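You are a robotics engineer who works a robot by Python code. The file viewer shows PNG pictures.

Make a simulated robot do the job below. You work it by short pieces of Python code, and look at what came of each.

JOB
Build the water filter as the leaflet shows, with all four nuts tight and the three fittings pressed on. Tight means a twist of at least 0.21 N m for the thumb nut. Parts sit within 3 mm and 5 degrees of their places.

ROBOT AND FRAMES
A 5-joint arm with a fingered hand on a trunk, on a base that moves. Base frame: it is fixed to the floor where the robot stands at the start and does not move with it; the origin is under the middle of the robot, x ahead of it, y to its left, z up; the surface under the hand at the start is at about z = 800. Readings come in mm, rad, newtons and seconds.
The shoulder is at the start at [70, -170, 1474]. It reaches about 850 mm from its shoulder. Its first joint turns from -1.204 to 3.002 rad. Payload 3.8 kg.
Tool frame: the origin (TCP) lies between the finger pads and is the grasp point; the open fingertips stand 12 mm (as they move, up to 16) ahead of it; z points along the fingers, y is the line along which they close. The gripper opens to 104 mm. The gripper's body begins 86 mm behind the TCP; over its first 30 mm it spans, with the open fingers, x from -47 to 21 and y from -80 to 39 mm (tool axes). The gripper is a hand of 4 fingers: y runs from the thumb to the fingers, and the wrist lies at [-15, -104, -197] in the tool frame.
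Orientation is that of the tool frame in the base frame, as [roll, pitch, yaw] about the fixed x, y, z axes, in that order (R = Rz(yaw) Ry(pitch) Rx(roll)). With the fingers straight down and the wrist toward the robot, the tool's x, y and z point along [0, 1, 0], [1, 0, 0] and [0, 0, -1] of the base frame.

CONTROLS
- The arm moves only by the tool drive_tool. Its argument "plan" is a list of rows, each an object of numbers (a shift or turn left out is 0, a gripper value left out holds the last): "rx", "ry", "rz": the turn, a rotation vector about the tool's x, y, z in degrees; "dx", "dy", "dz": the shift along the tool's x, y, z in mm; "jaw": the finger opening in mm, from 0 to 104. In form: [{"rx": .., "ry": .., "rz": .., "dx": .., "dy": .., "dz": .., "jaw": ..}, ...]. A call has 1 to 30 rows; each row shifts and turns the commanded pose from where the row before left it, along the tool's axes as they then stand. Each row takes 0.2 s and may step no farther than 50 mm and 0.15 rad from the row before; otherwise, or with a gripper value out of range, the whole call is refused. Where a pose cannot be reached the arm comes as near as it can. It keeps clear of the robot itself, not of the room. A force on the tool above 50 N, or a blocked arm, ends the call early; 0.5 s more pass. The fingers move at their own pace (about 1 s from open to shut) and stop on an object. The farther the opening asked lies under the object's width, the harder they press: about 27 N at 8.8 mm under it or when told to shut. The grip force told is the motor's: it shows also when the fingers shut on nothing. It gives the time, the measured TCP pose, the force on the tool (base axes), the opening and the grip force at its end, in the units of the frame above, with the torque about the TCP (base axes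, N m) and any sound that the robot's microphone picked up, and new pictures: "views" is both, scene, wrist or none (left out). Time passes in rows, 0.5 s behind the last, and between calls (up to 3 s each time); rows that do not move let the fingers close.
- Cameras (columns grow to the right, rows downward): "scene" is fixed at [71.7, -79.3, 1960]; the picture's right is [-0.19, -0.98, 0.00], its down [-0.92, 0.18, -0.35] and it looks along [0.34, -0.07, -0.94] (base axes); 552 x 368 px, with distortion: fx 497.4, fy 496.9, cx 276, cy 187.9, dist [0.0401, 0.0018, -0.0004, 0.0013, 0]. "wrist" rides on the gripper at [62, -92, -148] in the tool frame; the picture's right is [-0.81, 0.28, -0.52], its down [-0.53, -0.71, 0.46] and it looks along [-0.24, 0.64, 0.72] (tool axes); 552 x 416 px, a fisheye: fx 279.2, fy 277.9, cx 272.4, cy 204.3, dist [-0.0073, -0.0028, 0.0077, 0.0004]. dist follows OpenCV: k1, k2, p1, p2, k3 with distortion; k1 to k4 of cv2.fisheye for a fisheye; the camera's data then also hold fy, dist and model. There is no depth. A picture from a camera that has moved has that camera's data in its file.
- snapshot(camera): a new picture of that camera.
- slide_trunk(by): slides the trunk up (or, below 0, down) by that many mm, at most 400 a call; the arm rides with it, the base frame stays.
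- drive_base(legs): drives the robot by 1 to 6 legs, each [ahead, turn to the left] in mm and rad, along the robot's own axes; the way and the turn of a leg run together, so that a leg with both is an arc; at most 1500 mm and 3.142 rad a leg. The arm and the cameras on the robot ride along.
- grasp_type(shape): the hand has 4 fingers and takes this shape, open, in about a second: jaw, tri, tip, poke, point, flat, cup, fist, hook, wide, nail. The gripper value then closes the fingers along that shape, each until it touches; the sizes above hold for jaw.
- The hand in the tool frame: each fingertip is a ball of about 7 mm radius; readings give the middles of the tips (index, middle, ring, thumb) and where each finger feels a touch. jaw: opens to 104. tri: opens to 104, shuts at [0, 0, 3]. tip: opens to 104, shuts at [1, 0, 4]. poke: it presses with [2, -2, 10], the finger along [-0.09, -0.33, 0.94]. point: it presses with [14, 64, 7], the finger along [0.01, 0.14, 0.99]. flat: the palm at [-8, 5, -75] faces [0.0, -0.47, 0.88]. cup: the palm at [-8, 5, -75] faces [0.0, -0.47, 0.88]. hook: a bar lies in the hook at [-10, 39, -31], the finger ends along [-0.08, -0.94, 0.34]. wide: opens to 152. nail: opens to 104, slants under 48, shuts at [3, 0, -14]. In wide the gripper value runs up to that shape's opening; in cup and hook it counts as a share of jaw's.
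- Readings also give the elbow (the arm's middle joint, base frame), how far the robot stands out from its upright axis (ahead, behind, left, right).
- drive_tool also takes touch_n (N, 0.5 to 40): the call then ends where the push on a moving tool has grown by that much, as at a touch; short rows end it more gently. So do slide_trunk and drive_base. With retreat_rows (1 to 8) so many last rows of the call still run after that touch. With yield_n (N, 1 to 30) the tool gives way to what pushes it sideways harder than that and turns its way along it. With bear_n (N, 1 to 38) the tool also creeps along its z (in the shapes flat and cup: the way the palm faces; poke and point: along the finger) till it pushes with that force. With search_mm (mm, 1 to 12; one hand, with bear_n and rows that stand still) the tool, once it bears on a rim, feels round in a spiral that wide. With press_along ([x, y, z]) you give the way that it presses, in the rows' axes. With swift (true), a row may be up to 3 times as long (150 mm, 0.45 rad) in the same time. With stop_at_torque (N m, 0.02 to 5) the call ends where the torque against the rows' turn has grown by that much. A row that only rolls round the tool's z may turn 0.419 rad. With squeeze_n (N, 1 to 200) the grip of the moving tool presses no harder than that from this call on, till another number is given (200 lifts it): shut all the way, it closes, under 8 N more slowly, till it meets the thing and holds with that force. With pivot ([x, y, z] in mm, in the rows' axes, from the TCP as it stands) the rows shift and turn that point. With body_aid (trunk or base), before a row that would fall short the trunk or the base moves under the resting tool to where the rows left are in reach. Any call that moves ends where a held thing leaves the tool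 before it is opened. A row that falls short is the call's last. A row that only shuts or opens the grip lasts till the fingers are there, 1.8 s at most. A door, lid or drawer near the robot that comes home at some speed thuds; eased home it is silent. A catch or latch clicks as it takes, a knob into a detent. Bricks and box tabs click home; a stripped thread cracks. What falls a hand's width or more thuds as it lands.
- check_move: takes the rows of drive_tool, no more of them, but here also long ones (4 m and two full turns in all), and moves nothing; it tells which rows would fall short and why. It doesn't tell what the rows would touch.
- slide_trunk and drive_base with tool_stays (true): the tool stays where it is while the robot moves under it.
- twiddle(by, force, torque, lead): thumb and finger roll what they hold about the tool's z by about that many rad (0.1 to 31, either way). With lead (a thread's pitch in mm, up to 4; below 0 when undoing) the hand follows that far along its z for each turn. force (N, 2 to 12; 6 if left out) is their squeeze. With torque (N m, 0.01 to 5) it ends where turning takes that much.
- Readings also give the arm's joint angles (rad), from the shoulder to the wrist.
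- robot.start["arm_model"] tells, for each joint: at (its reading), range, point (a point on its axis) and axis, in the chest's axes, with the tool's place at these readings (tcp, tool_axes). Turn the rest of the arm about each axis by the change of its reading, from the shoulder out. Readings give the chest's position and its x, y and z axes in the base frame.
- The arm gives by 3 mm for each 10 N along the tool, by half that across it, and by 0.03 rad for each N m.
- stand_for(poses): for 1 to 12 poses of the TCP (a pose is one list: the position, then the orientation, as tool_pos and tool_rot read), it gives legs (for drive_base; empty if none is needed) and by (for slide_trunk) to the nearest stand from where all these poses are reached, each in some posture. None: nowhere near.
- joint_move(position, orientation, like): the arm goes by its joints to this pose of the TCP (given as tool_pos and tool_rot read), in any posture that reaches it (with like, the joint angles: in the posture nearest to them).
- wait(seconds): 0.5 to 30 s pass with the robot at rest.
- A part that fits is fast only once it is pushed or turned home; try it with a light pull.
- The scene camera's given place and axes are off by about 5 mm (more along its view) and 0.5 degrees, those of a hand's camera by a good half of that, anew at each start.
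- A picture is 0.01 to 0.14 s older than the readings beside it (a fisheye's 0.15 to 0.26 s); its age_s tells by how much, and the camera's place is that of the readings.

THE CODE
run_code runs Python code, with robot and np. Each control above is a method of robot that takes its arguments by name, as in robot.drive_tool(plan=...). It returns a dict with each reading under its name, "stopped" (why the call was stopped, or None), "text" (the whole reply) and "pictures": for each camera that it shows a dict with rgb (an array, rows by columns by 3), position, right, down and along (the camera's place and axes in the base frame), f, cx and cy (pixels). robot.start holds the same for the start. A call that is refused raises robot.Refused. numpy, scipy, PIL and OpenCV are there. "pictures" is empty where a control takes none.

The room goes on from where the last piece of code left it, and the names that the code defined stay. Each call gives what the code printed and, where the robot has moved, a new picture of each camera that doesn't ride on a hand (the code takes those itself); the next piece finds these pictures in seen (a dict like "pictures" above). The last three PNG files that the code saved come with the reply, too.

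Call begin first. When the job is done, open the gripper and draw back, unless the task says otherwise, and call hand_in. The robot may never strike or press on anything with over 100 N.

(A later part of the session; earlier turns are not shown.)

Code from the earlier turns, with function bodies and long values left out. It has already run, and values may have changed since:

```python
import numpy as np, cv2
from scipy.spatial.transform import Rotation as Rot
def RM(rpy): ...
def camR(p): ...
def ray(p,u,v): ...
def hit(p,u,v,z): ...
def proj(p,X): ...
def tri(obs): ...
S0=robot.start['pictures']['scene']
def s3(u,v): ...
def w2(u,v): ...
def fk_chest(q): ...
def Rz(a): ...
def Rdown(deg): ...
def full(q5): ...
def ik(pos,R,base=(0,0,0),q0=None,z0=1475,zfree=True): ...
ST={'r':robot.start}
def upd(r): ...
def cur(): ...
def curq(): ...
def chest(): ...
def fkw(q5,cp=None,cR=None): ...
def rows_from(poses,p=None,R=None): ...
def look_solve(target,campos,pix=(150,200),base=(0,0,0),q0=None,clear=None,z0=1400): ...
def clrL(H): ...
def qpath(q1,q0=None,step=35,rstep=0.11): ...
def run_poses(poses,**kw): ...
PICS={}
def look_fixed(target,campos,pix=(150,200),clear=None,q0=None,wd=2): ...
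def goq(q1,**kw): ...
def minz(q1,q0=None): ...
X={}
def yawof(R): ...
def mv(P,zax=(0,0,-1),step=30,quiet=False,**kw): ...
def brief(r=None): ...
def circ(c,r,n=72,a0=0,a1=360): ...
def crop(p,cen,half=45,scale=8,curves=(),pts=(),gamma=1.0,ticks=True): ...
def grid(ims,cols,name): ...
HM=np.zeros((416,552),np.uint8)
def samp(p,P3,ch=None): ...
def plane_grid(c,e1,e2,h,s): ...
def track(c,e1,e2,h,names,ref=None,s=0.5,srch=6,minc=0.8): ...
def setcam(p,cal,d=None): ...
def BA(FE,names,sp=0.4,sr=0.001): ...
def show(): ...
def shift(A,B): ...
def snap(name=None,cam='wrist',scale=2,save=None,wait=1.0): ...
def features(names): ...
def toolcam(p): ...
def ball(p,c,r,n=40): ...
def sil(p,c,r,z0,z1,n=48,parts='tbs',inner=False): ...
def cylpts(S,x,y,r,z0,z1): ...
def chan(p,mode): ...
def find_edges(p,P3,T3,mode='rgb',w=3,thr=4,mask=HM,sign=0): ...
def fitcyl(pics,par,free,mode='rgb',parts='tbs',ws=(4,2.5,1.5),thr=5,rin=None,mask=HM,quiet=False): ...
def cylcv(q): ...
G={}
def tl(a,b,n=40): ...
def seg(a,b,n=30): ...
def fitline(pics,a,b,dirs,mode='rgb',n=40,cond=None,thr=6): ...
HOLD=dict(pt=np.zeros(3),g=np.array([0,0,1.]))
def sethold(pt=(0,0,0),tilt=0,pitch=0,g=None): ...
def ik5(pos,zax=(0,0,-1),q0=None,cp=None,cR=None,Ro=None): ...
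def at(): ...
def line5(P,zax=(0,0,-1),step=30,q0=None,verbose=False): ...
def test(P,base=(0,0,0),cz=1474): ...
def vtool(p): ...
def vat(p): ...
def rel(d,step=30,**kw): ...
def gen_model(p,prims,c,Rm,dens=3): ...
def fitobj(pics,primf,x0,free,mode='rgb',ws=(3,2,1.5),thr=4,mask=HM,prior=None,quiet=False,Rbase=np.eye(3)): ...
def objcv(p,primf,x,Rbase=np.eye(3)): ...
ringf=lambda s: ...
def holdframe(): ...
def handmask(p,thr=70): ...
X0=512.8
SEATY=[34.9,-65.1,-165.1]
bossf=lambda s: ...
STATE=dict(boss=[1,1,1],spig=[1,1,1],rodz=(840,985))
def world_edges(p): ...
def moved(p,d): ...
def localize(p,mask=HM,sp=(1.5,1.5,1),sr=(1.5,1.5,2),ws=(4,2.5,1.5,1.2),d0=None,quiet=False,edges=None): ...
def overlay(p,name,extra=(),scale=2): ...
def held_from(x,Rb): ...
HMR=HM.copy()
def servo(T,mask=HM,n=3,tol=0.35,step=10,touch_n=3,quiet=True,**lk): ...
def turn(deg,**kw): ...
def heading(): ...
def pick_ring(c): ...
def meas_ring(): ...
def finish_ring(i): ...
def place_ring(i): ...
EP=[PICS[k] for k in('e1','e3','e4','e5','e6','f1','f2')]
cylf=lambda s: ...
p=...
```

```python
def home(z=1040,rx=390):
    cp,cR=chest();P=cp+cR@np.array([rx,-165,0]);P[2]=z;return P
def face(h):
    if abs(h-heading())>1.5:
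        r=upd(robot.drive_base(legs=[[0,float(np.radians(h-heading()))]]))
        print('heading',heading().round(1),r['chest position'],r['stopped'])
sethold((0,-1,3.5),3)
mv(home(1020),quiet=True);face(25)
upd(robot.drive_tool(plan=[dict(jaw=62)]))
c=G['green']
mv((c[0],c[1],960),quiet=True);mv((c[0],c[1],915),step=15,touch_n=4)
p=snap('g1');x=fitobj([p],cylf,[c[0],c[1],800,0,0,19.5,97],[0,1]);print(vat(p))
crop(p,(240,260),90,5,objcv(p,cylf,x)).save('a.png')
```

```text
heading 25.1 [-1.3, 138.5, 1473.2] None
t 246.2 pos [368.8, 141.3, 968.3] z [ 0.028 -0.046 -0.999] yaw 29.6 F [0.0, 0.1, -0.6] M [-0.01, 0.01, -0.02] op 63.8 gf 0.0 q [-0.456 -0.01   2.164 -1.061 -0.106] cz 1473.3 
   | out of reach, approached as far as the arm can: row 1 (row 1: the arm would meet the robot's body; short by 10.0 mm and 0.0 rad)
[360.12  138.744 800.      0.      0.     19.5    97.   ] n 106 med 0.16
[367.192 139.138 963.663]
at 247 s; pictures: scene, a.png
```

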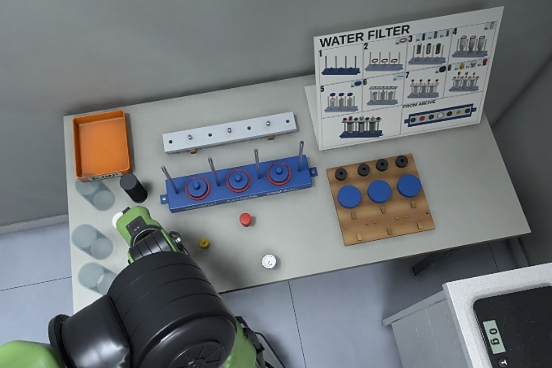

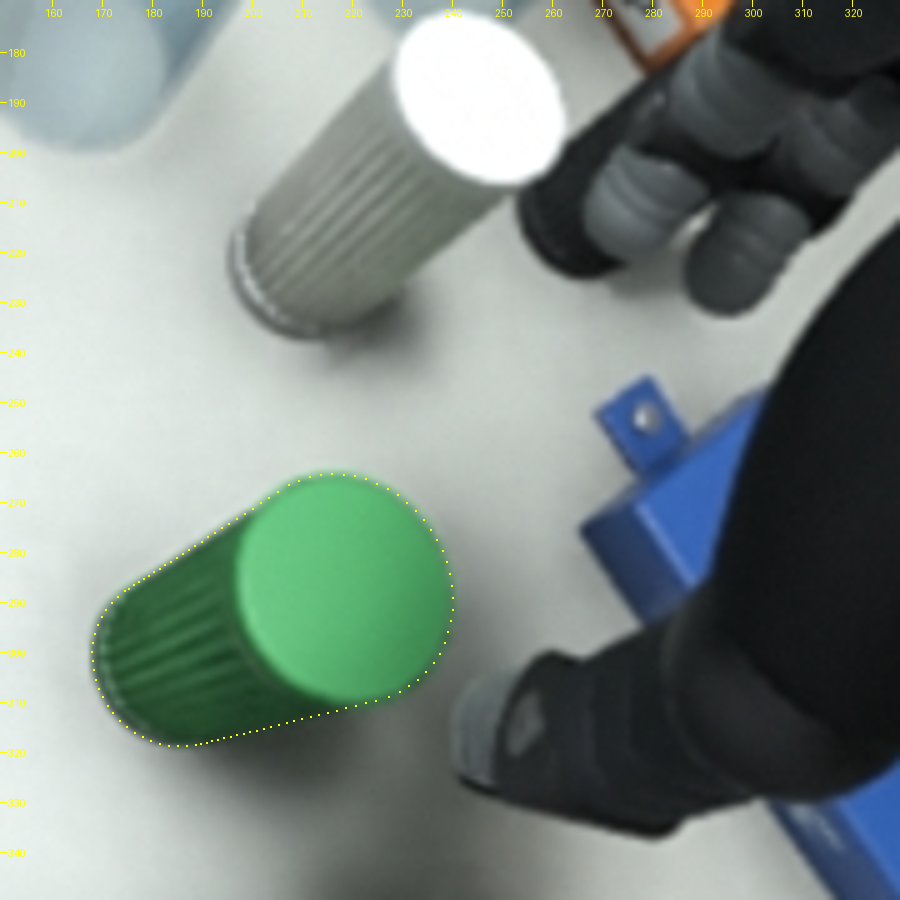

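```python
class Short(Exception):pass
def mv(P,zax=(0,0,-1),step=30,quiet=False,check=True,**kw):
    ps=line5(P,zax,step)
    if check:
        t=robot.check_move(plan=rows_from(ps)[:30])['text'].split('\n')[0]
        if not t.startswith('every'): raise Short(t)
    r=run_poses(ps,**kw)
    if not quiet or 'out of reach' in r['text']:brief()
    return r
def probe(P,h,bxy=None):
    cp,cR=chest();b=cp[:2] if bxy is None else np.array(bxy,float)
    loc=Rz(np.radians(-h))@np.r_[np.array(P[:2])-b,0];W=cp*[1,1,0]+cR@loc;W[2]=P[2]
    try:
        ps=line5(W,step=45);q=ik5(W)[0]
        t=robot.check_move(plan=rows_from(ps)[:30])['text'].split('\n')[0][:110]
    except RuntimeError as e: t=str(e);q=None
    print(P,h,loc[:2].round(),q,t)
mv(home(1000),quiet=True)
for P_,hs in [((361,139,882),(30,35,40)),((361,139,1020),(35,40)),((445,205,882),(25,30)),((332,272,900),(50,55,60)),((332,272,1030),(55,60)),((419.5,282,900),(40,45)),((540,268,900),(28,33))]:
    for h in hs:probe(P_,h)
```

```text
(361, 139, 882) 30 [ 312. -181.] [-0.496  0.066  1.894 -0.752  0.009] every row is in reach
(361, 139, 882) 35 [ 295. -207.] [-0.546  0.147  1.911 -0.723  0.122] every row is in reach
(361, 139, 882) 40 [ 276. -232.] [-0.604  0.23   1.922 -0.682  0.23 ] every row is in reach
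(361, 139, 1020) 35 [ 295. -207.] [-0.582  0.241  2.413 -1.197  0.249] every row is in reach
(361, 139, 1020) 40 [ 276. -232.] [-0.672  0.398  2.429 -1.137  0.44 ] every row is in reach
(445, 205, 882) 25 [ 431. -128.] [-0.15  -0.063  1.647 -0.851 -0.19 ] every row is in reach
(445, 205, 882) 30 [ 418. -165.] [-0.191  0.017  1.686 -0.847 -0.059] every row is in reach
(332, 272, 900) 50 [ 315. -169.] [-0.5    0.034  1.963 -0.815 -0.038] every row is in reach
(332, 272, 900) 55 [ 299. -196.] [-0.549  0.12   1.981 -0.788  0.083] every row is in reach
(332, 272, 900) 60 [ 281. -221.] [-0.606  0.209  1.995 -0.75   0.199] every row is in reach
(332, 272, 1030) 55 [ 299. -196.] [-0.557  0.187  2.443 -1.247  0.177] every row is in reach
(332, 272, 1030) 60 [ 281. -221.] [-0.641  0.34   2.462 -1.197  0.373] every row is in reach
(419.5, 282, 900) 40 [ 413. -160.] [-0.213  0.006  1.769 -0.908 -0.078] every row is in reach
(419.5, 282, 900) 45 [ 397. -195.] [-0.261  0.093  1.804 -0.899  0.062] every row is in reach
(540, 268, 900) 28 [ 537. -140.] [ 0.159 -0.031  1.37  -0.881 -0.138] every row is in reach
(540, 268, 900) 33 [ 523. -186.] [ 0.111  0.051  1.429 -0.894 -0.003] every row is in reach
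at 248 s; pictures: scene
```

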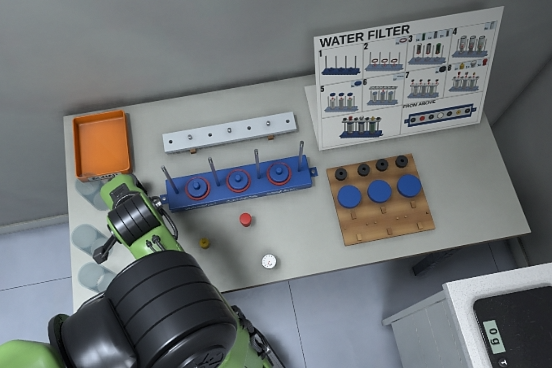

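```python
def pick_cyl(c,r,h,depth,jaw,sq,tilt=3,thr=4,ztop=1020):
    sethold((0,-1,3.5),tilt)
    upd(robot.drive_tool(plan=[dict(jaw=jaw)]))
    top=800+h
    mv((c[0],c[1],top+70),quiet=True);mv((c[0],c[1],top+18),step=15,touch_n=4,quiet=True)
    p=snap();x=fitobj([p],cylf,[c[0],c[1],800,0,0,r,h],[0,1],thr=thr);v=vat(p);print(v)
    assert np.hypot(*(x[:2]-c[:2]))<4
    rr=rel([x[0]-v[0],x[1]-v[1],top+12-v[2]],step=6,quiet=True)
    rr=rel([0,0,-12-depth],step=6,touch_n=4);assert not rr['stopped']
    upd(robot.drive_tool(plan=[dict(jaw=0)],squeeze_n=sq));upd(robot.wait(seconds=.7));brief()
    rel([0,0,16],step=4,quiet=True);p=snap();brief()
    return p
def hand_mask_now(p):
    """generous static mask plus finger region"""
    m=HM.copy();tc=toolcam(p)
    for t in p['tips'][[0,1,3]]:
        for s in np.linspace(0,1,8):
            c=t+s*np.array([-3,12*np.sign(t[1]) if t[1]>0 else -8,-45]);cv2.fillPoly(m,[proj(tc,ball(tc,c,9+3*s)).round().astype(np.int32)],1)
    return m
def meas_cyl(r,h,depth,thr=4,p=None,primf=None,shape=None,prior=(3,3,1.5,3,3),ws=(5,3,2,1.5)):
    p=p or snap();tc=toolcam(p);Rb=holdframe();c0=HOLD['pt']+HOLD['g']*(h-depth)
    # frame origin at grip height so that tilt and shift are uncoupled
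    pf=primf or (lambda s:[('cyl',r,-(h-depth),depth,'tnbs')])
    m=hand_mask_now(p)
    x=fitobj([tc],pf,np.r_[HOLD['pt'],0,0,0],range(5),mask=m,Rbase=Rb,ws=ws,prior=list(prior),thr=thr)
    im=crop(tc,(235,265),80,5,objcv(tc,pf,x,Rb))
    Rm=Rb@Rot.from_rotvec(np.radians([x[3],x[4],0])).as_matrix()
    return x[:3],-Rm[:,2],im
face(33)
p=pick_cyl(G['green'],19.5,97,13,62,10)
pt,g,im=meas_cyl(19.5,97,13,p=p);im.save('a.png');print(pt,g)
```

```text
heading 33.0 [-0.7, 138.1, 1473.3] None
[358.71  136.171 800.      0.      0.     19.5    97.   ] n 3 med 0.25
[361.435 139.732 911.609]
t 257.2 pos [358.5, 137.2, 889.7] z [ 0.028 -0.04  -0.999] yaw 32.4 F [0.0, 0.6, 0.3] M [0.04, 0.0, 0.04] op 63.8 gf 0.1 q [-0.538  0.117  1.927 -0.744  0.084] cz 1471.8 
t 260.6 pos [358.5, 137.2, 889.5] z [ 0.028 -0.04  -0.999] yaw 32.4 F [0.1, 0.7, 0.1] M [0.03, 0.01, 0.0] op 0.3 gf 10.6 q [-0.538  0.117  1.925 -0.742  0.084] cz 1471.8 
   | mean force: [-0.08, -0.16, 0.33]
t 263.0 pos [357.8, 138.0, 905.8] z [ 0.03  -0.042 -0.999] yaw 32.8 F [-0.2, -0.6, -0.1] M [0.01, 0.03, 0.01] op 0.3 gf 10.0 q [-0.55   0.122  1.988 -0.794  0.082] cz 1471.8 
   | mean force: [-0.09, 0.11, -0.1]
[ 2.94   0.267  3.17  -0.813  1.415  0.   ] n 14 med 0.18
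[2.94  0.267 3.17 ] [ 0.038 -0.025  0.999]
at 263 s; pictures: scene, a.png
```

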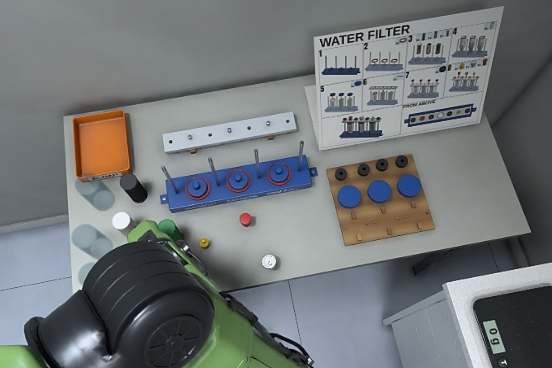

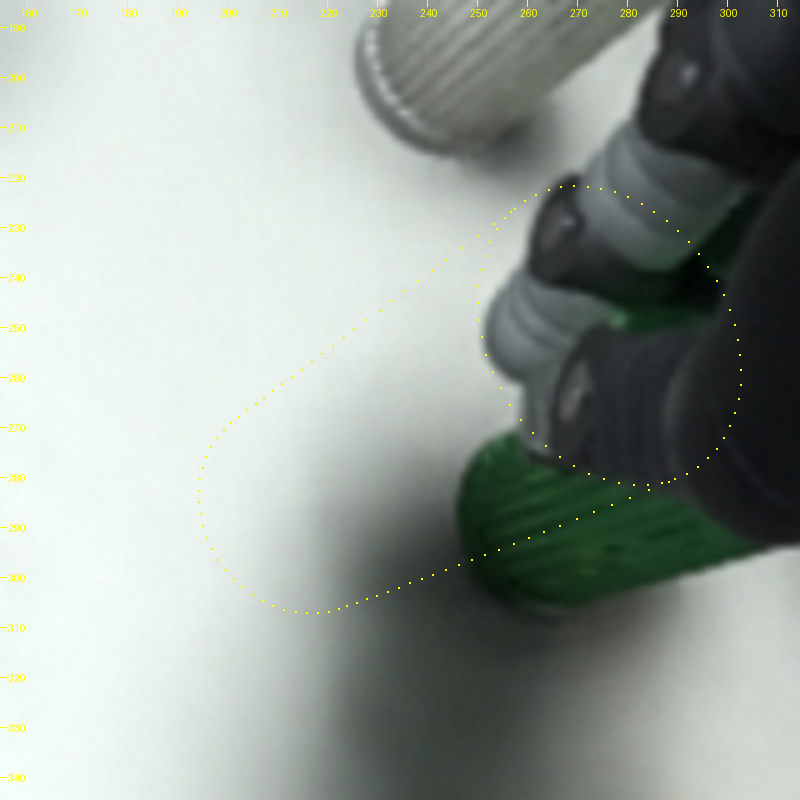

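```python
p=snap('g2',save='a.png');s=snap('sg',cam='scene',wait=0)
print(ST['r']['text'])
grid([crop(S0,(160,240),60,7),crop(s,(160,240),60,7)],2,'b.png')
for n in('black','white','t1','t2','t3'):
    try: fitobj([p],cylf,G[n],[0,1],thr=2)
    except Exception as e:print(n,e)
print(hit(p,264,289,800))
```

```text
time: 266.2
tool_pos: [357.9, 138.0, 905.9]
tool_rot: [3.139, 0.052, 2.143]
wrist_force: [-0.5, -0.4, 0.6]
mean force: [-0.21, -0.11, -0.04]
moment: [0.0, 0.02, -0.01]
opening: 0.3
grasp_force: 9.8
shape: tri
fingertips: [[9.5, 2.9, 4.2], [-7.9, 3.8, 4.8], [-24.6, -5.0, -64.6], [0.8, -4.0, 2.7]]
joint angles: [-0.55, 0.122, 0.0, 1.988, 0.0, -0.794, 0.082]
elbow: [47.6, -83.7, 1170.9]
trunk travel left (down, up): [-926.0, 14.0]
robot x, y, heading: [-3.5, 134.9, 0.574]
stands out: [346.0, 272.0, 309.0, 309.0]
chest position: [-0.6, 137.3, 1471.8]
chest axes: [[0.8393, 0.5436, 0.0], [-0.5436, 0.8393, 0.0001], [0.0001, -0.0001, 1.0]]
black need at least one array to concatenate
[448.684 207.387 799.36    0.      0.     19.485  97.661] n 80 med 0.14
[334.525 273.523 801.176   0.      0.     27.876 112.192] n 136 med 0.14
[422.2   283.618 800.599   0.      0.     27.902 112.315] n 137 med 0.23
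[544.565 270.816 800.231   0.      0.     27.733 112.749] n 124 med 0.2
[414.113 108.622 800.   ]
at 267 s; pictures: scene, a.png, b.png
```

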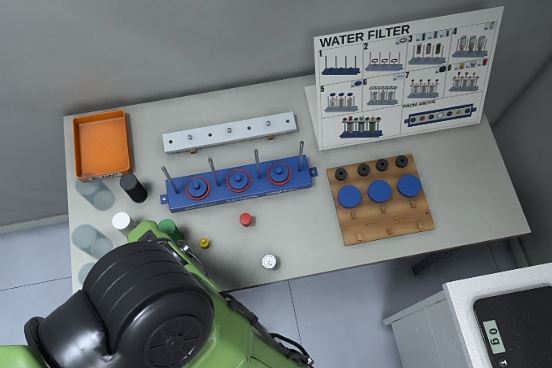

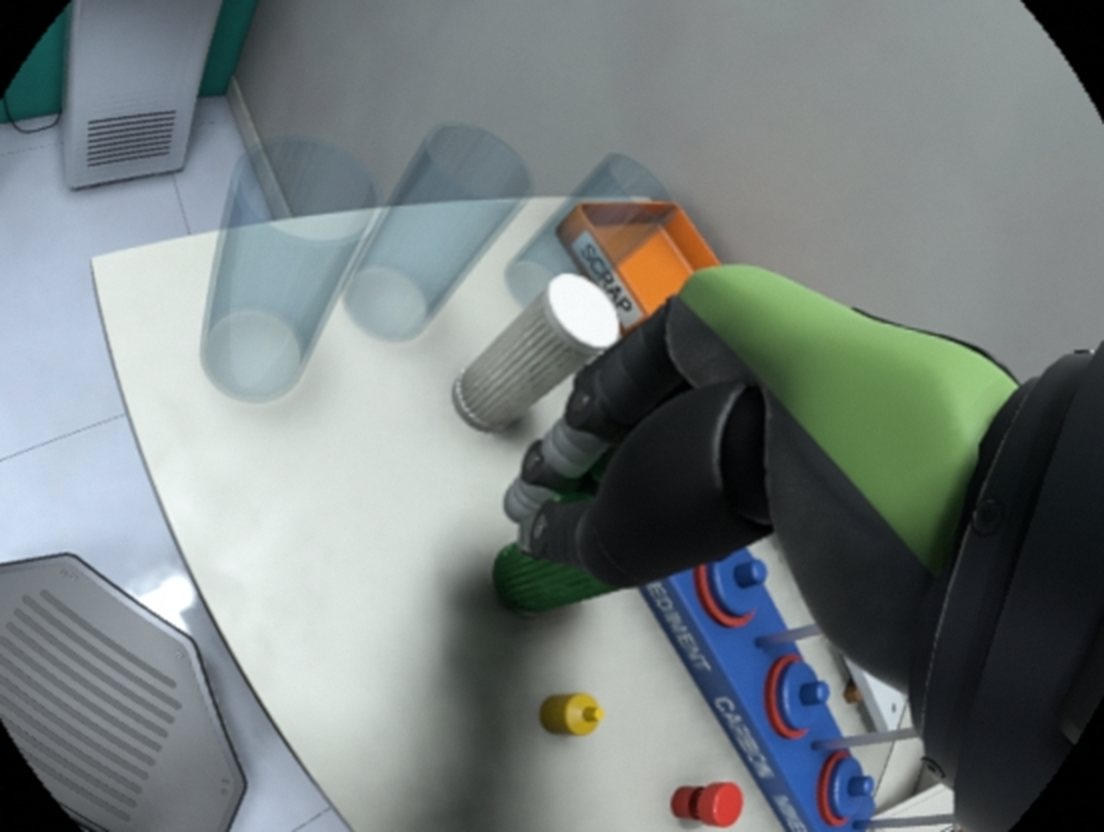

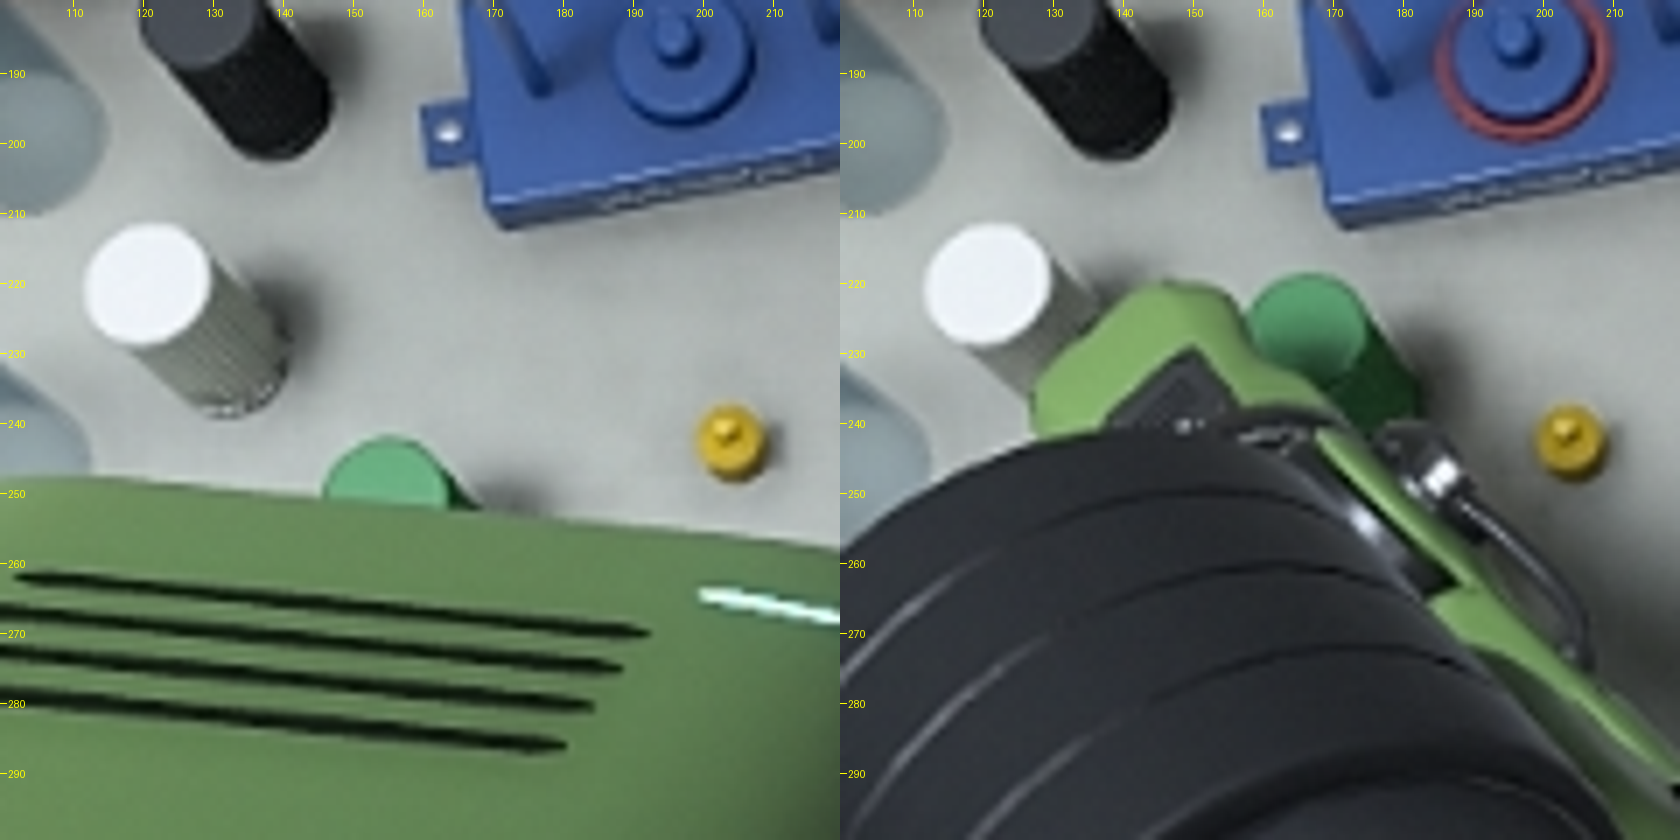

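```python
rel([0,0,60],step=15,quiet=True)
upd(robot.drive_tool(plan=[dict(jaw=62)]))
mv((400,75,985),quiet=True)
p=localize(snap('g3'))
FIT={}
_fitobj=fitobj
import io,contextlib
def fitn(*a,**k):
    b=io.StringIO()
    with contextlib.redirect_stdout(b): x=_fitobj(*a,**k)
    t=b.getvalue();print(t.strip());n=int(t.split(' n ')[1].split()[0]);med=float(t.split('med')[1]);return x,n,med
x,n,med=fitn([p],cylf,[412,108,800,0,0,19.5,97],[0,1],ws=(7,5,3,2,1.5))
crop(p,(220,240),120,4,objcv(p,cylf,x)).save('a.png');G['green']=x
```

```text
loc d [ 0.116 -0.382  0.533 -0.206  0.787  0.036] n 361 inl 331 med 0.15 | held at [398.884  74.651 986.088] tilt [-0.277 -0.198]
[409.378 108.95  800.      0.      0.     19.5    97.   ] n 106 med 0.14
at 274 s; pictures: scene, a.png
```

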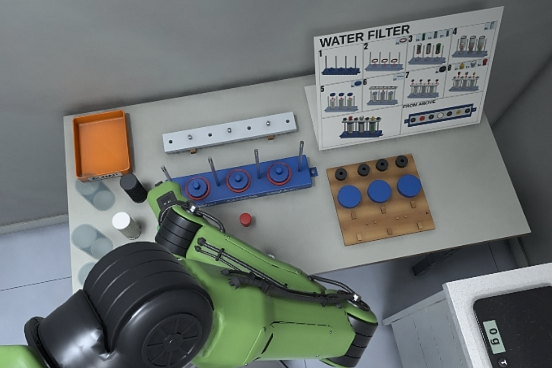

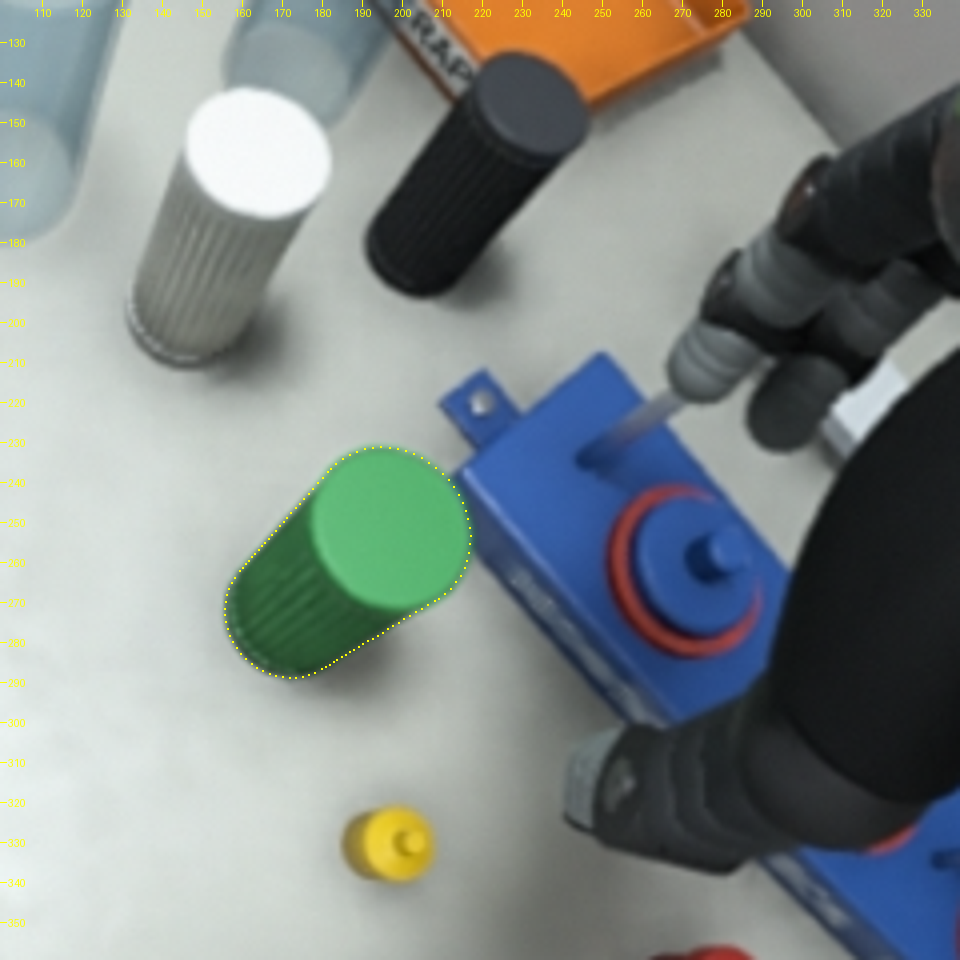

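```python
def pick_cyl(c,r,h,depth,jaw,sq,tilt=3,thr=4):
    sethold((0,-1,3.5),tilt)
    upd(robot.drive_tool(plan=[dict(jaw=jaw)]))
    top=800+h
    mv((c[0],c[1],top+60),quiet=True);mv((c[0],c[1],top+18),step=15,touch_n=4,quiet=True)
    p=snap('last');x,n,med=fitn([p],cylf,[c[0],c[1],800,0,0,r,h],[0,1],thr=thr);v=vat(p);print(v)
    assert np.hypot(*(x[:2]-c[:2]))<5 and n>45 and med<.4
    e=(x[:2]+c[:2])/2-(v[:2]+at()[:2])/2
    rr=rel([e[0],e[1],top+12-v[2]],step=6,quiet=True)
    rr=rel([0,0,-12-depth],step=6,touch_n=4);assert not rr['stopped']
    p=snap('last',wait=.5);x,n,med=fitn([p],cylf,[c[0],c[1],800,0,0,r,h],[0,1],thr=thr,mask=hand_mask_now(p));print(vat(p))
    assert np.hypot(*(x[:2]-vat(p)[:2]))<4 and n>35
    upd(robot.drive_tool(plan=[dict(jaw=0)],squeeze_n=sq));upd(robot.wait(seconds=.7));brief()
    assert ST['r']['opening']>r
    rel([0,0,16],step=4,quiet=True);p=snap('last');brief()
    return p
mv(home(1000),quiet=True) if 0 else None
p=pick_cyl(G['green'],19.5,97,13,62,10)
pt,g,im=meas_cyl(19.5,97,13,p=p);im.save('a.png');print(pt,g)
```

```text
[410.804 108.205 800.      0.      0.     19.5    97.   ] n 100 med 0.13
[410.731 106.524 914.706]
t 280.2 pos [411.1, 110.2, 887.6] z [ 0.029 -0.045 -0.999] yaw 26.2 F [-0.5, -1.0, -0.2] M [-0.04, 0.02, 0.02] op 62.0 gf 0.1 q [-0.456  0.246  1.854 -0.766  0.279] cz 1473.8 
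[410.648 108.404 800.      0.      0.     19.5    97.   ] n 65 med 0.1
[410.717 109.103 884.01 ]
t 283.1 pos [411.1, 109.9, 887.4] z [ 0.029 -0.045 -0.999] yaw 26.2 F [-0.1, 0.1, 0.5] M [-0.01, -0.01, -0.01] op 32.1 gf 8.6 q [-0.456  0.246  1.852 -0.766  0.281] cz 1473.8 
   | mean force: [-0.07, -0.2, -0.16]
   | touch: [[6.4, 16.5, 3.9], [-5.9, 16.5, 4.2], -, [2.1, -20.6, 3.6]]
t 285.3 pos [411.2, 108.8, 903.4] z [ 0.029 -0.046 -0.999] yaw 25.8 F [0.7, 0.8, -1.0] M [0.0, -0.01, 0.0] op 30.7 gf 10.6 q [-0.468  0.262  1.915 -0.819  0.304] cz 1473.8 
   | mean force: [-0.17, 0.08, -0.99]
   | touch: [[7.8, 17.3, 4.0], [-6.3, 15.4, 3.5], -, [0.6, -18.5, 4.0]]
[ 0.003 -1.126  3.669  0.565  0.366  0.   ] n 75 med 0.12
[ 0.003 -1.126  3.669] [ 0.062 -0.006  0.998]
at 285 s; pictures: scene, a.png
```

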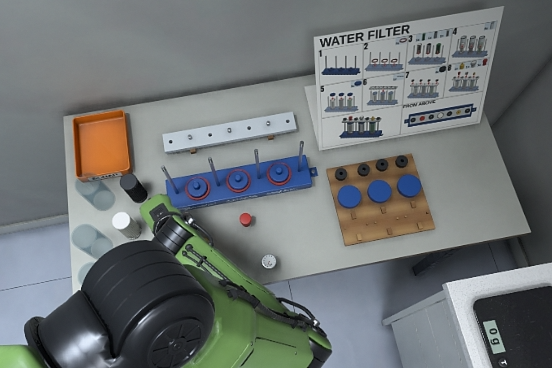

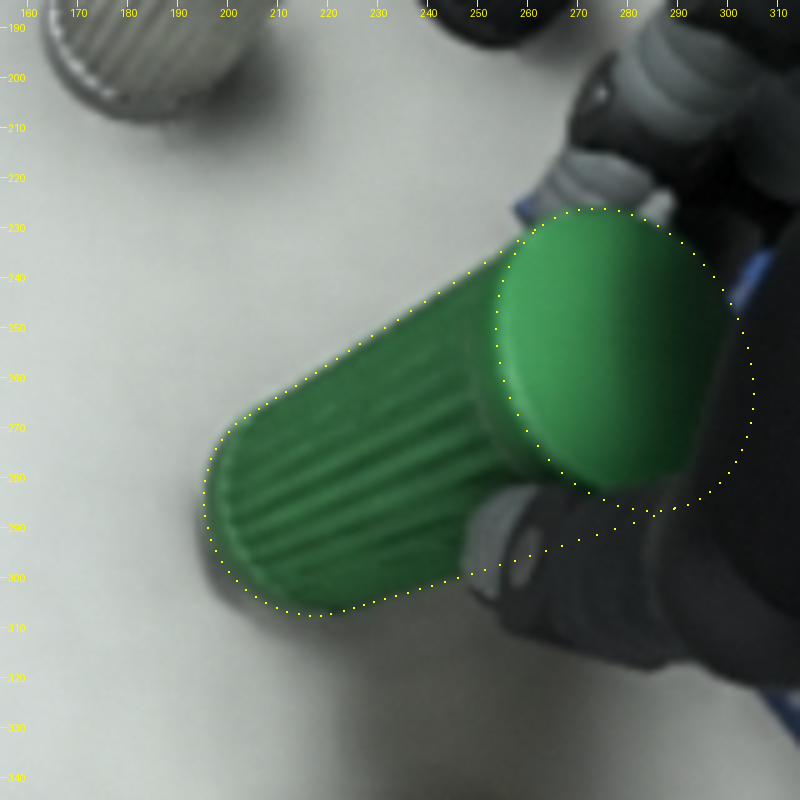

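```python
def heldmask(p,r,h,pad=4):
    m=hand_mask_now(p);tc=toolcam(p);Rb=holdframe()
    P3=np.concatenate([HOLD['pt']+circ((0,0,z),r)@Rb.T for z in(0,h)])
    hull=cv2.convexHull(proj(tc,P3).round().astype(np.int32));cv2.fillPoly(m,[hull],1)
    return cv2.dilate(m,np.ones((pad,pad),np.uint8))
def remeas(r,h,depth,thr=4,**k):
    """HOLD is at the bottom centre; measure again"""
    g=HOLD['g'];sethold(HOLD['pt']-g*(h-depth),g=g)
    pt,g,im=meas_cyl(r,h,depth,thr=thr,**k);sethold(pt+g*(h-depth),g=g);print(HOLD);return im
sethold(pt+g*84,g=g)
rel([0,0,115],quiet=True);mv(home(930),quiet=True);face(-8)
mv((425,SEATY[2],890))
im=remeas(19.5,97,13)
r=mv((X0,SEATY[2],880),step=15,touch_n=3.5)
p=snap();MK=heldmask(p,19.5,97);p=localize(p,MK)
overlay(p,'a.png');im.save('b.png')
```

```text
heading -8.0 [-1.3, 139.6, 1473.5] None
t 292.5 pos [425.8, -168.8, 978.9] z [-0.016 -0.061 -0.998] yaw -18.4 F [0.3, -0.7, -1.2] M [0.0, 0.01, 0.01] op 30.7 gf 9.7 q [-0.063  0.209  1.866 -1.178  0.243] cz 1473.9 
   | touch: [[7.9, 17.5, 4.1], [-7.0, 16.3, 4.2], -, [0.5, -18.5, 3.6]]
[ 0.145 -1.233  3.408  0.081 -0.159  0.   ] n 75 med 0.13
{'pt': array([ 5.487, -1.537, 87.238]), 'g': array([ 0.064, -0.004,  0.998])}
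t 297.6 pos [513.7, -164.3, 965.8] z [-0.007 -0.061 -0.998] yaw -14.9 F [0.4, -0.5, -0.8] M [0.0, 0.03, 0.03] op 30.1 gf 10.0 q [ 0.183  0.136  1.548 -1.087  0.12 ] cz 1473.9 
   | touch: [[7.2, 17.3, 3.6], [-5.5, 16.5, 4.5], -, [1.6, -18.9, 3.2]]
loc d [ 0.771 -0.089  0.892  0.436  1.476  1.156] n 339 inl 259 med 0.21 | held at [ 511.94  -164.733  880.124] tilt [0.269 0.097]
at 299 s; pictures: scene, a.png, b.png
```

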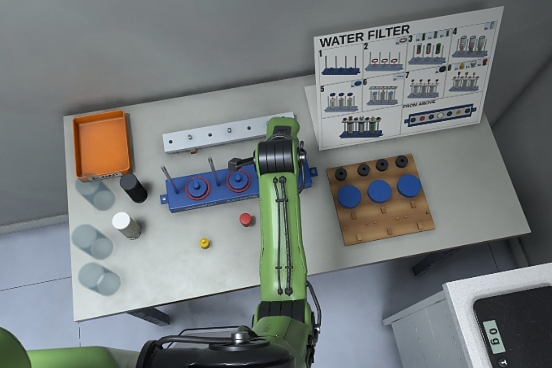

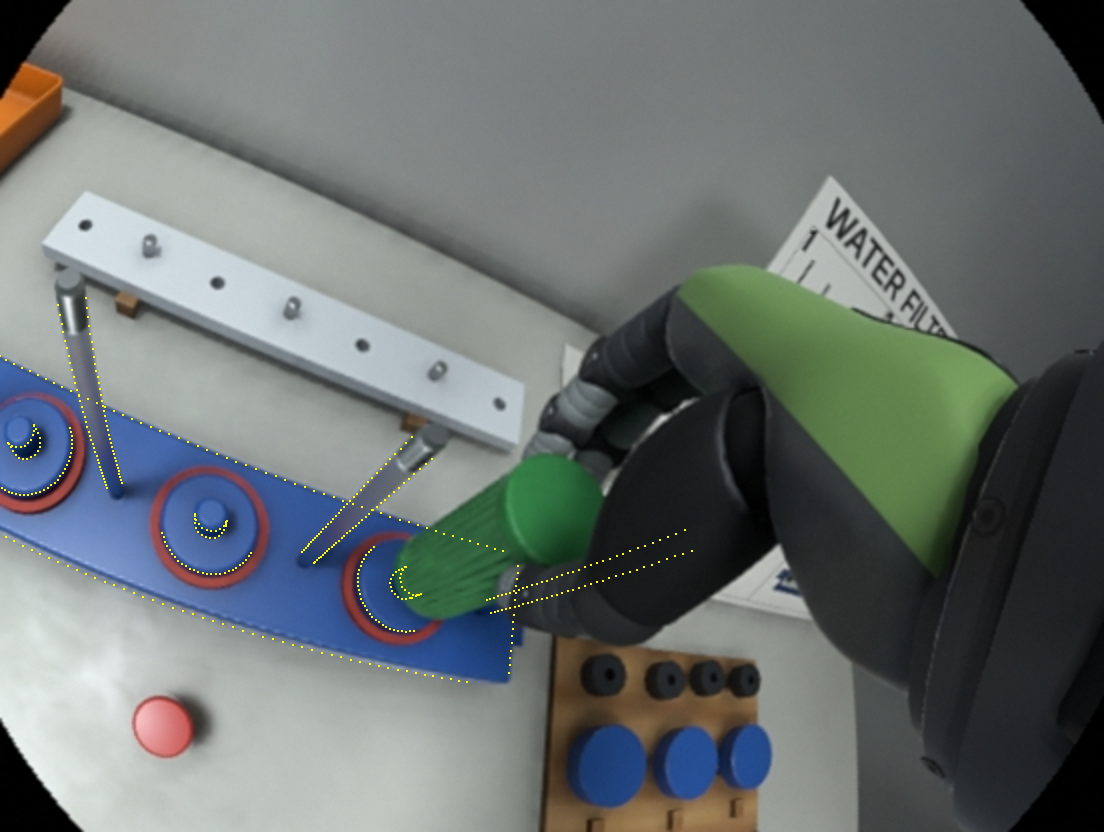

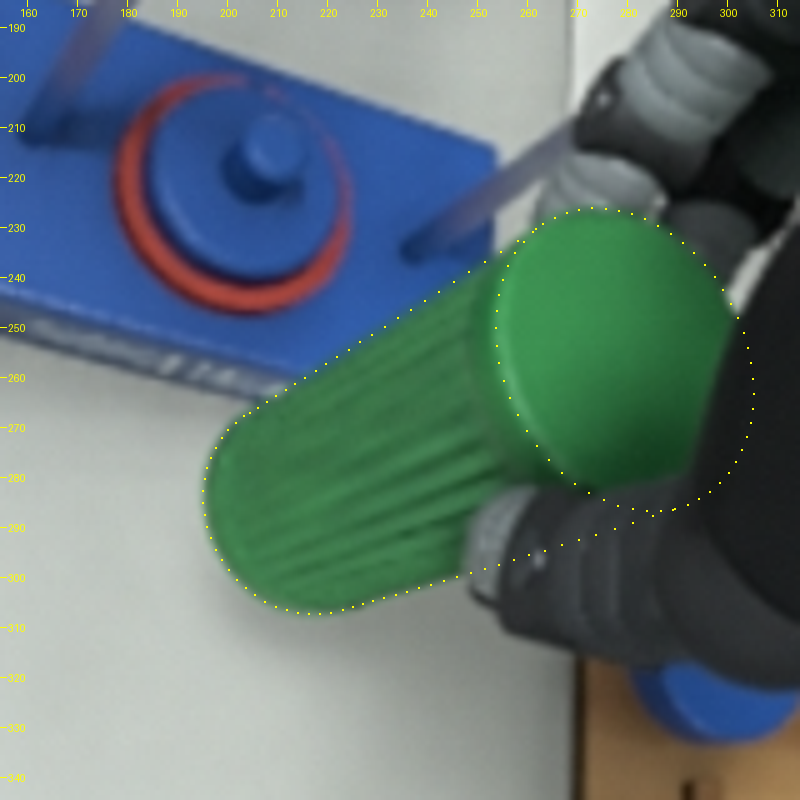

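```python
STATE['extra']=[((X0,y),29.5,831,836.7,'n') for y in SEATY]
p=servo((X0,SEATY[2],866),MK,n=3,tol=.4)
r=rel([0,0,-26],step=2,touch_n=4)
p=localize(snap(),MK);brief()
```

```text
loc d [ 0.64  -0.002  1.177  0.282  0.684  0.793] n 461 inl 349 med 0.24 | held at [ 511.967 -164.811  880.594] tilt [0.32  0.085]
loc d [ 0.481  0.758  0.332  1.044  1.231 -0.559] n 453 inl 334 med 0.24 | held at [ 511.827 -164.847  866.41 ] tilt [-0.201 -0.036]
loc d [ 1.544  0.954  0.961  0.182  0.276 -1.409] n 452 inl 334 med 0.23 | held at [ 512.993 -165.219  865.93 ] tilt [-0.21  -0.036]
t 305.6 pos [513.4, -166.5, 932.0] z [-0.004 -0.066 -0.998] yaw -13.9 F [-0.1, 1.1, 1.3] M [0.02, 0.01, 0.0] op 30.6 gf 9.8 q [ 0.187  0.127  1.417 -0.956  0.101] cz 1473.9 STOP: stopped in row 13: the force on the tool changed by as much as was asked; the commanded pose now lies on the row's line, as far along as the tool got
   | touch: [[7.7, 16.8, 4.5], [-6.6, 16.4, 3.9], -, [0.7, -19.1, 3.9]]
   | stopped in row 13: the force on the tool changed by as much as was asked; the commanded pose now lies on the row's line, as far along as the tool got
loc d [-0.09   0.635  0.123  0.713  0.287  0.277] n 438 inl 324 med 0.24 | held at [ 513.639 -165.631  844.819] tilt [ 0.406 -0.127]
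t 306.6 pos [513.5, -166.6, 932.0] z [-0.004 -0.066 -0.998] yaw -13.9 F [0.5, -0.1, 0.4] M [0.02, -0.01, 0.02] op 30.6 gf 9.9 q [ 0.187  0.127  1.417 -0.956  0.101] cz 1473.9 
   | mean force: [0.22, 0.13, 0.99]
   | touch: [[9.0, 16.6, 3.3], [-6.7, 16.6, 3.7], -, [0.4, -19.1, 2.4]]
at 307 s; pictures: scene
```

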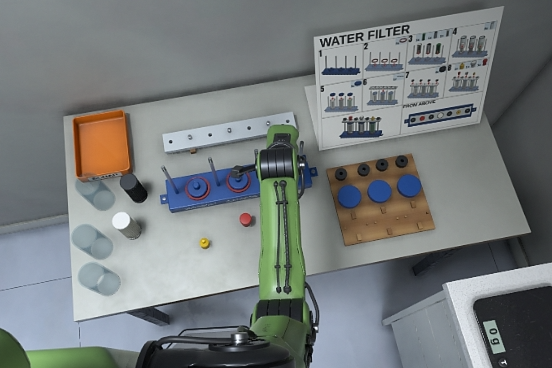

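```python
def release_cart(i):
    upd(robot.drive_tool(plan=[dict(jaw=56)]))
    sethold((0,-1,3.5),g=HOLD['g'])
    rel([0,0,40],step=8,touch_n=4,quiet=True);rel([0,0,50],step=20)
    STATE['spig'][i]=0
    p=localize(snap('last'))
    x,n,med=fitn([p],lambda s:[('cyl',19.5,0,97,'tnbs')],[X0,SEATY[i],844.3,0,0,0],range(5),prior=[3,3,2,3,3])
    crop(p,x[:3]+[0,0,50],70,6,objcv(p,lambda s:[('cyl',19.5,0,97,'tnbs')],x)).save('a.png')
release_cart(2)
```

```text
t 311.3 pos [515.3, -167.0, 1021.1] z [-0.022 -0.059 -0.998] yaw -16.1 F [-0.4, -0.2, 0.2] M [0.0, 0.03, 0.0] op 55.4 gf 0.1 q [ 0.222  0.148  1.691 -1.286  0.136] cz 1473.9 
loc d [-0.142  0.905  0.444  0.751  4.132 -0.878] n 523 inl 352 med 0.3 | held at [ 513.624 -165.773 1017.254] tilt [-0.69   0.168]
[ 511.937 -164.221  846.972    0.127    0.284    0.   ] n 136 med 0.16
at 312 s; pictures: scene, a.png
```

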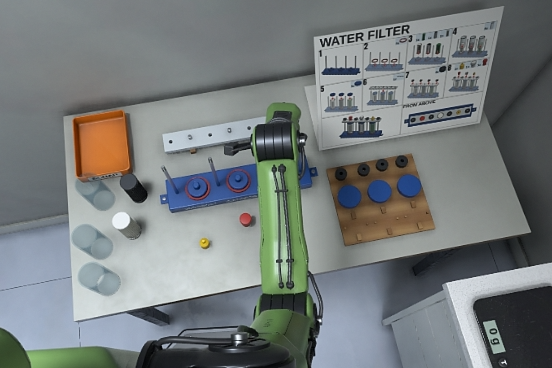

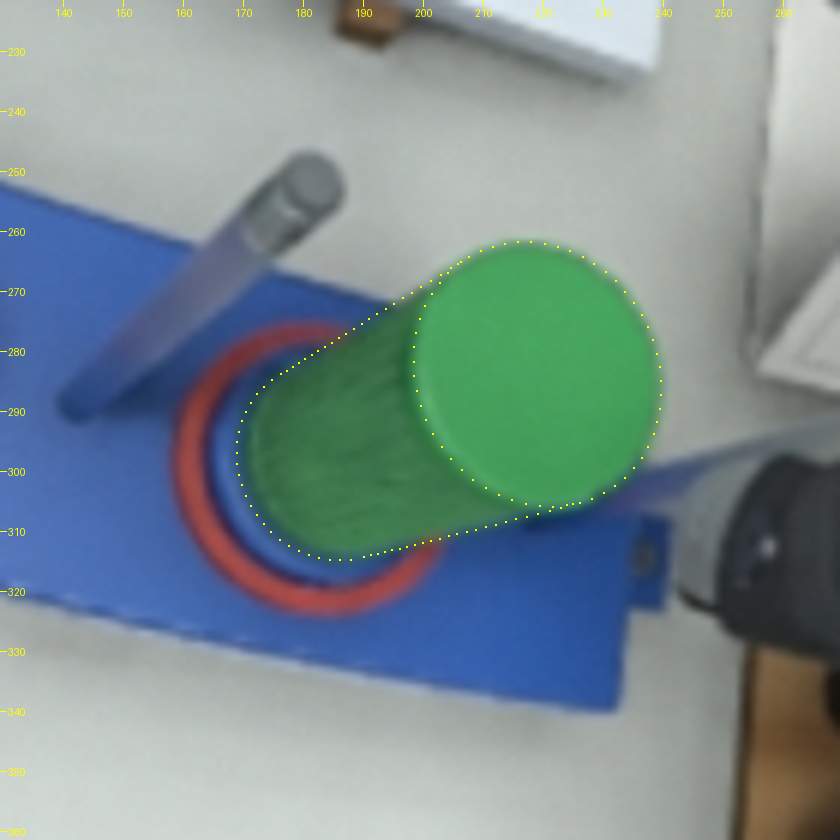

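```python
STATE['extra']=[]
mv((430,-150,1025),quiet=True);mv(home(1020),quiet=True);face(23)
p=pick_cyl(G['black'],19.5,97,13,62,10)
pt,g,im=meas_cyl(19.5,97,13,p=p);im.save('a.png');print(pt,g)
```

```text
heading 22.9 [-0.2, 137.6, 1473.2] None
[537.003 180.19  800.      0.      0.     19.5    97.   ] n 96 med 0.15
[535.19  180.301 915.975]
t 324.6 pos [537.5, 182.6, 886.3] z [ 0.025 -0.045 -0.999] yaw 25.3 F [0.4, -0.3, 0.6] M [0.01, -0.02, -0.01] op 61.1 gf 0.1 q [ 0.084  0.019  1.405 -0.84  -0.056] cz 1473.2 
[536.15  179.979 800.      0.      0.     19.5    97.   ] n 65 med 0.17
[536.534 180.573 883.182]
t 327.9 pos [537.4, 182.7, 886.5] z [ 0.025 -0.045 -0.999] yaw 25.3 F [-0.2, 0.4, 0.1] M [-0.03, 0.02, -0.04] op 29.4 gf 9.5 q [ 0.084  0.019  1.405 -0.84  -0.056] cz 1473.2 
   | mean force: [0.38, 0.35, -0.26]
   | touch: [[7.8, 16.8, 4.3], [-7.8, 16.6, 3.7], -, [0.9, -20.5, 2.7]]
t 330.2 pos [537.5, 181.6, 903.0] z [ 0.017 -0.052 -0.999] yaw 25.1 F [0.3, -0.2, -0.8] M [0.01, 0.0, 0.02] op 29.6 gf 10.2 q [ 0.079  0.021  1.471 -0.909 -0.052] cz 1473.2 
   | mean force: [0.11, 0.07, -1.15]
   | touch: [[7.9, 17.2, 4.7], [-6.9, 16.1, 3.8], -, [0.2, -20.3, 2.4]]
[-0.438 -1.34   3.387  0.219  0.192  0.   ] n 75 med 0.08
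[-0.438 -1.34   3.387] [ 0.056 -0.003  0.998]
at 330 s; pictures: scene, a.png
```

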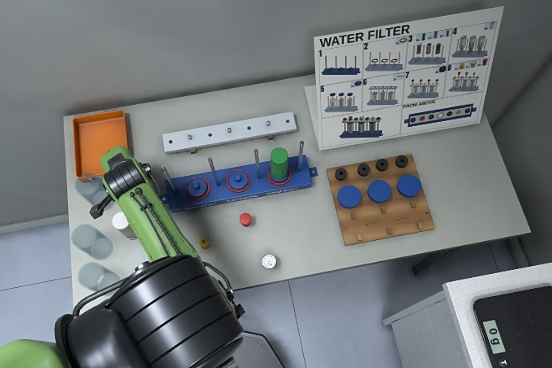

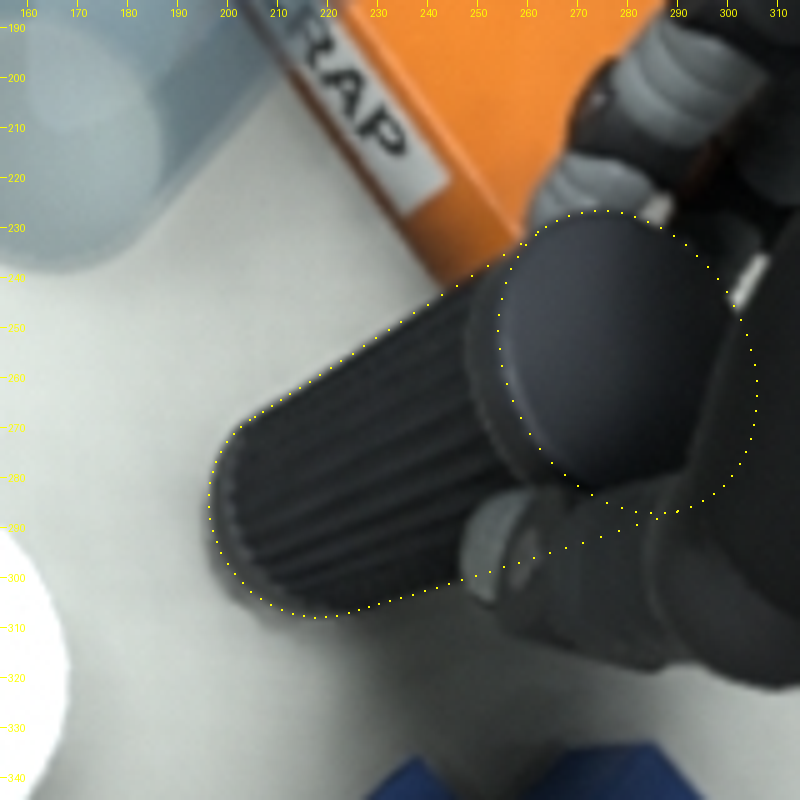

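```python
def place_cart(i,h):
    global MK
    rel([0,0,115],quiet=True);mv(home(930),quiet=True);face(h)
    mv((425,SEATY[i],890),quiet=True)
    im=remeas(19.5,97,13);im.save('b.png')
    r=mv((X0,SEATY[i],880),step=15,touch_n=3.5);assert not r['stopped']
    p=snap();MK=heldmask(p,19.5,97)
    p=servo((X0,SEATY[i],866),MK,n=3,tol=.45)
    r=rel([0,0,-26],step=2,touch_n=4)
    p=localize(snap(),MK);brief()
    if vat(p)[2]<846.5: release_cart(i)
    else: print('NOT DOWN');overlay(p,'a.png')
sethold(pt+g*84,g=g)
place_cart(1,0)
```

```text
heading 0.1 [-1.6, 138.8, 1473.1] None
[-0.364 -1.14   3.529 -0.838  0.25   0.   ] n 72 med 0.1
{'pt': array([ 3.125, -1.788, 87.454]), 'g': array([ 0.042, -0.008,  0.999])}
t 341.0 pos [515.2, -65.9, 967.6] z [ 0.011 -0.048 -0.999] yaw -4.2 F [-0.5, -0.8, -0.4] M [-0.01, -0.01, 0.0] op 30.6 gf 9.9 q [ 0.073  0.101  1.693 -1.112  0.087] cz 1473.1 
   | touch: [[7.9, 16.9, 4.2], [-7.5, 15.6, 3.7], -, [0.4, -19.7, 2.9]]
loc d [-0.317 -0.124  0.932 -0.829 -1.817 -2.317] n 381 inl 320 med 0.22 | held at [513.912 -66.561 879.589] tilt [ 0.395 -0.336]
loc d [-0.685  0.888 -0.038  0.972 -1.16  -2.042] n 377 inl 306 med 0.22 | held at [512.788 -63.771 865.038] tilt [0.041 0.306]
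loc d [-0.061  0.653 -0.63   0.641 -2.223 -2.528] n 376 inl 300 med 0.26 | held at [512.524 -65.106 866.489] tilt [-0.173 -0.136]
t 348.7 pos [514.9, -64.6, 930.9] z [ 0.011 -0.042 -0.999] yaw -4.0 F [0.9, 0.2, 3.0] M [-0.02, 0.05, 0.02] op 30.4 gf 9.9 q [ 0.072  0.093  1.564 -0.983  0.084] cz 1472.7 
   | touch: [[7.9, 16.9, 3.6], [-6.7, 16.7, 4.3], -, [0.8, -20.1, 2.7]]
loc d [-0.213  0.577  0.247  1.042 -1.232 -2.977] n 366 inl 297 med 0.25 | held at [513.773 -64.752 842.325] tilt [ 0.312 -0.   ]
t 349.7 pos [514.9, -64.7, 930.9] z [ 0.009 -0.041 -0.999] yaw -4.0 F [0.9, -0.2, 3.6] M [0.0, -0.01, 0.0] op 30.4 gf 10.2 q [ 0.072  0.093  1.566 -0.983  0.084] cz 1472.6 
   | mean force: [0.05, 0.33, 2.9]
   | touch: [[8.5, 16.8, 3.8], [-7.0, 16.0, 3.8], -, [0.9, -20.3, 3.9]]
t 354.3 pos [513.2, -64.8, 1017.1] z [ 0.01  -0.04  -0.999] yaw -5.5 F [-0.4, -0.7, -0.9] M [0.0, 0.01, -0.02] op 55.7 gf 0.1 q [ 0.098  0.108  1.843 -1.29   0.112] cz 1472.6 
loc d [ 0.076  0.27  -1.074 -1.223  0.187 -0.295] n 369 inl 298 med 0.18 | held at [ 512.713  -64.38  1013.846] tilt [0.205 0.081]
[512.405 -63.848 844.239   0.051   0.116   0.   ] n 136 med 0.12
at 355 s; pictures: scene, b.png, a.png
```

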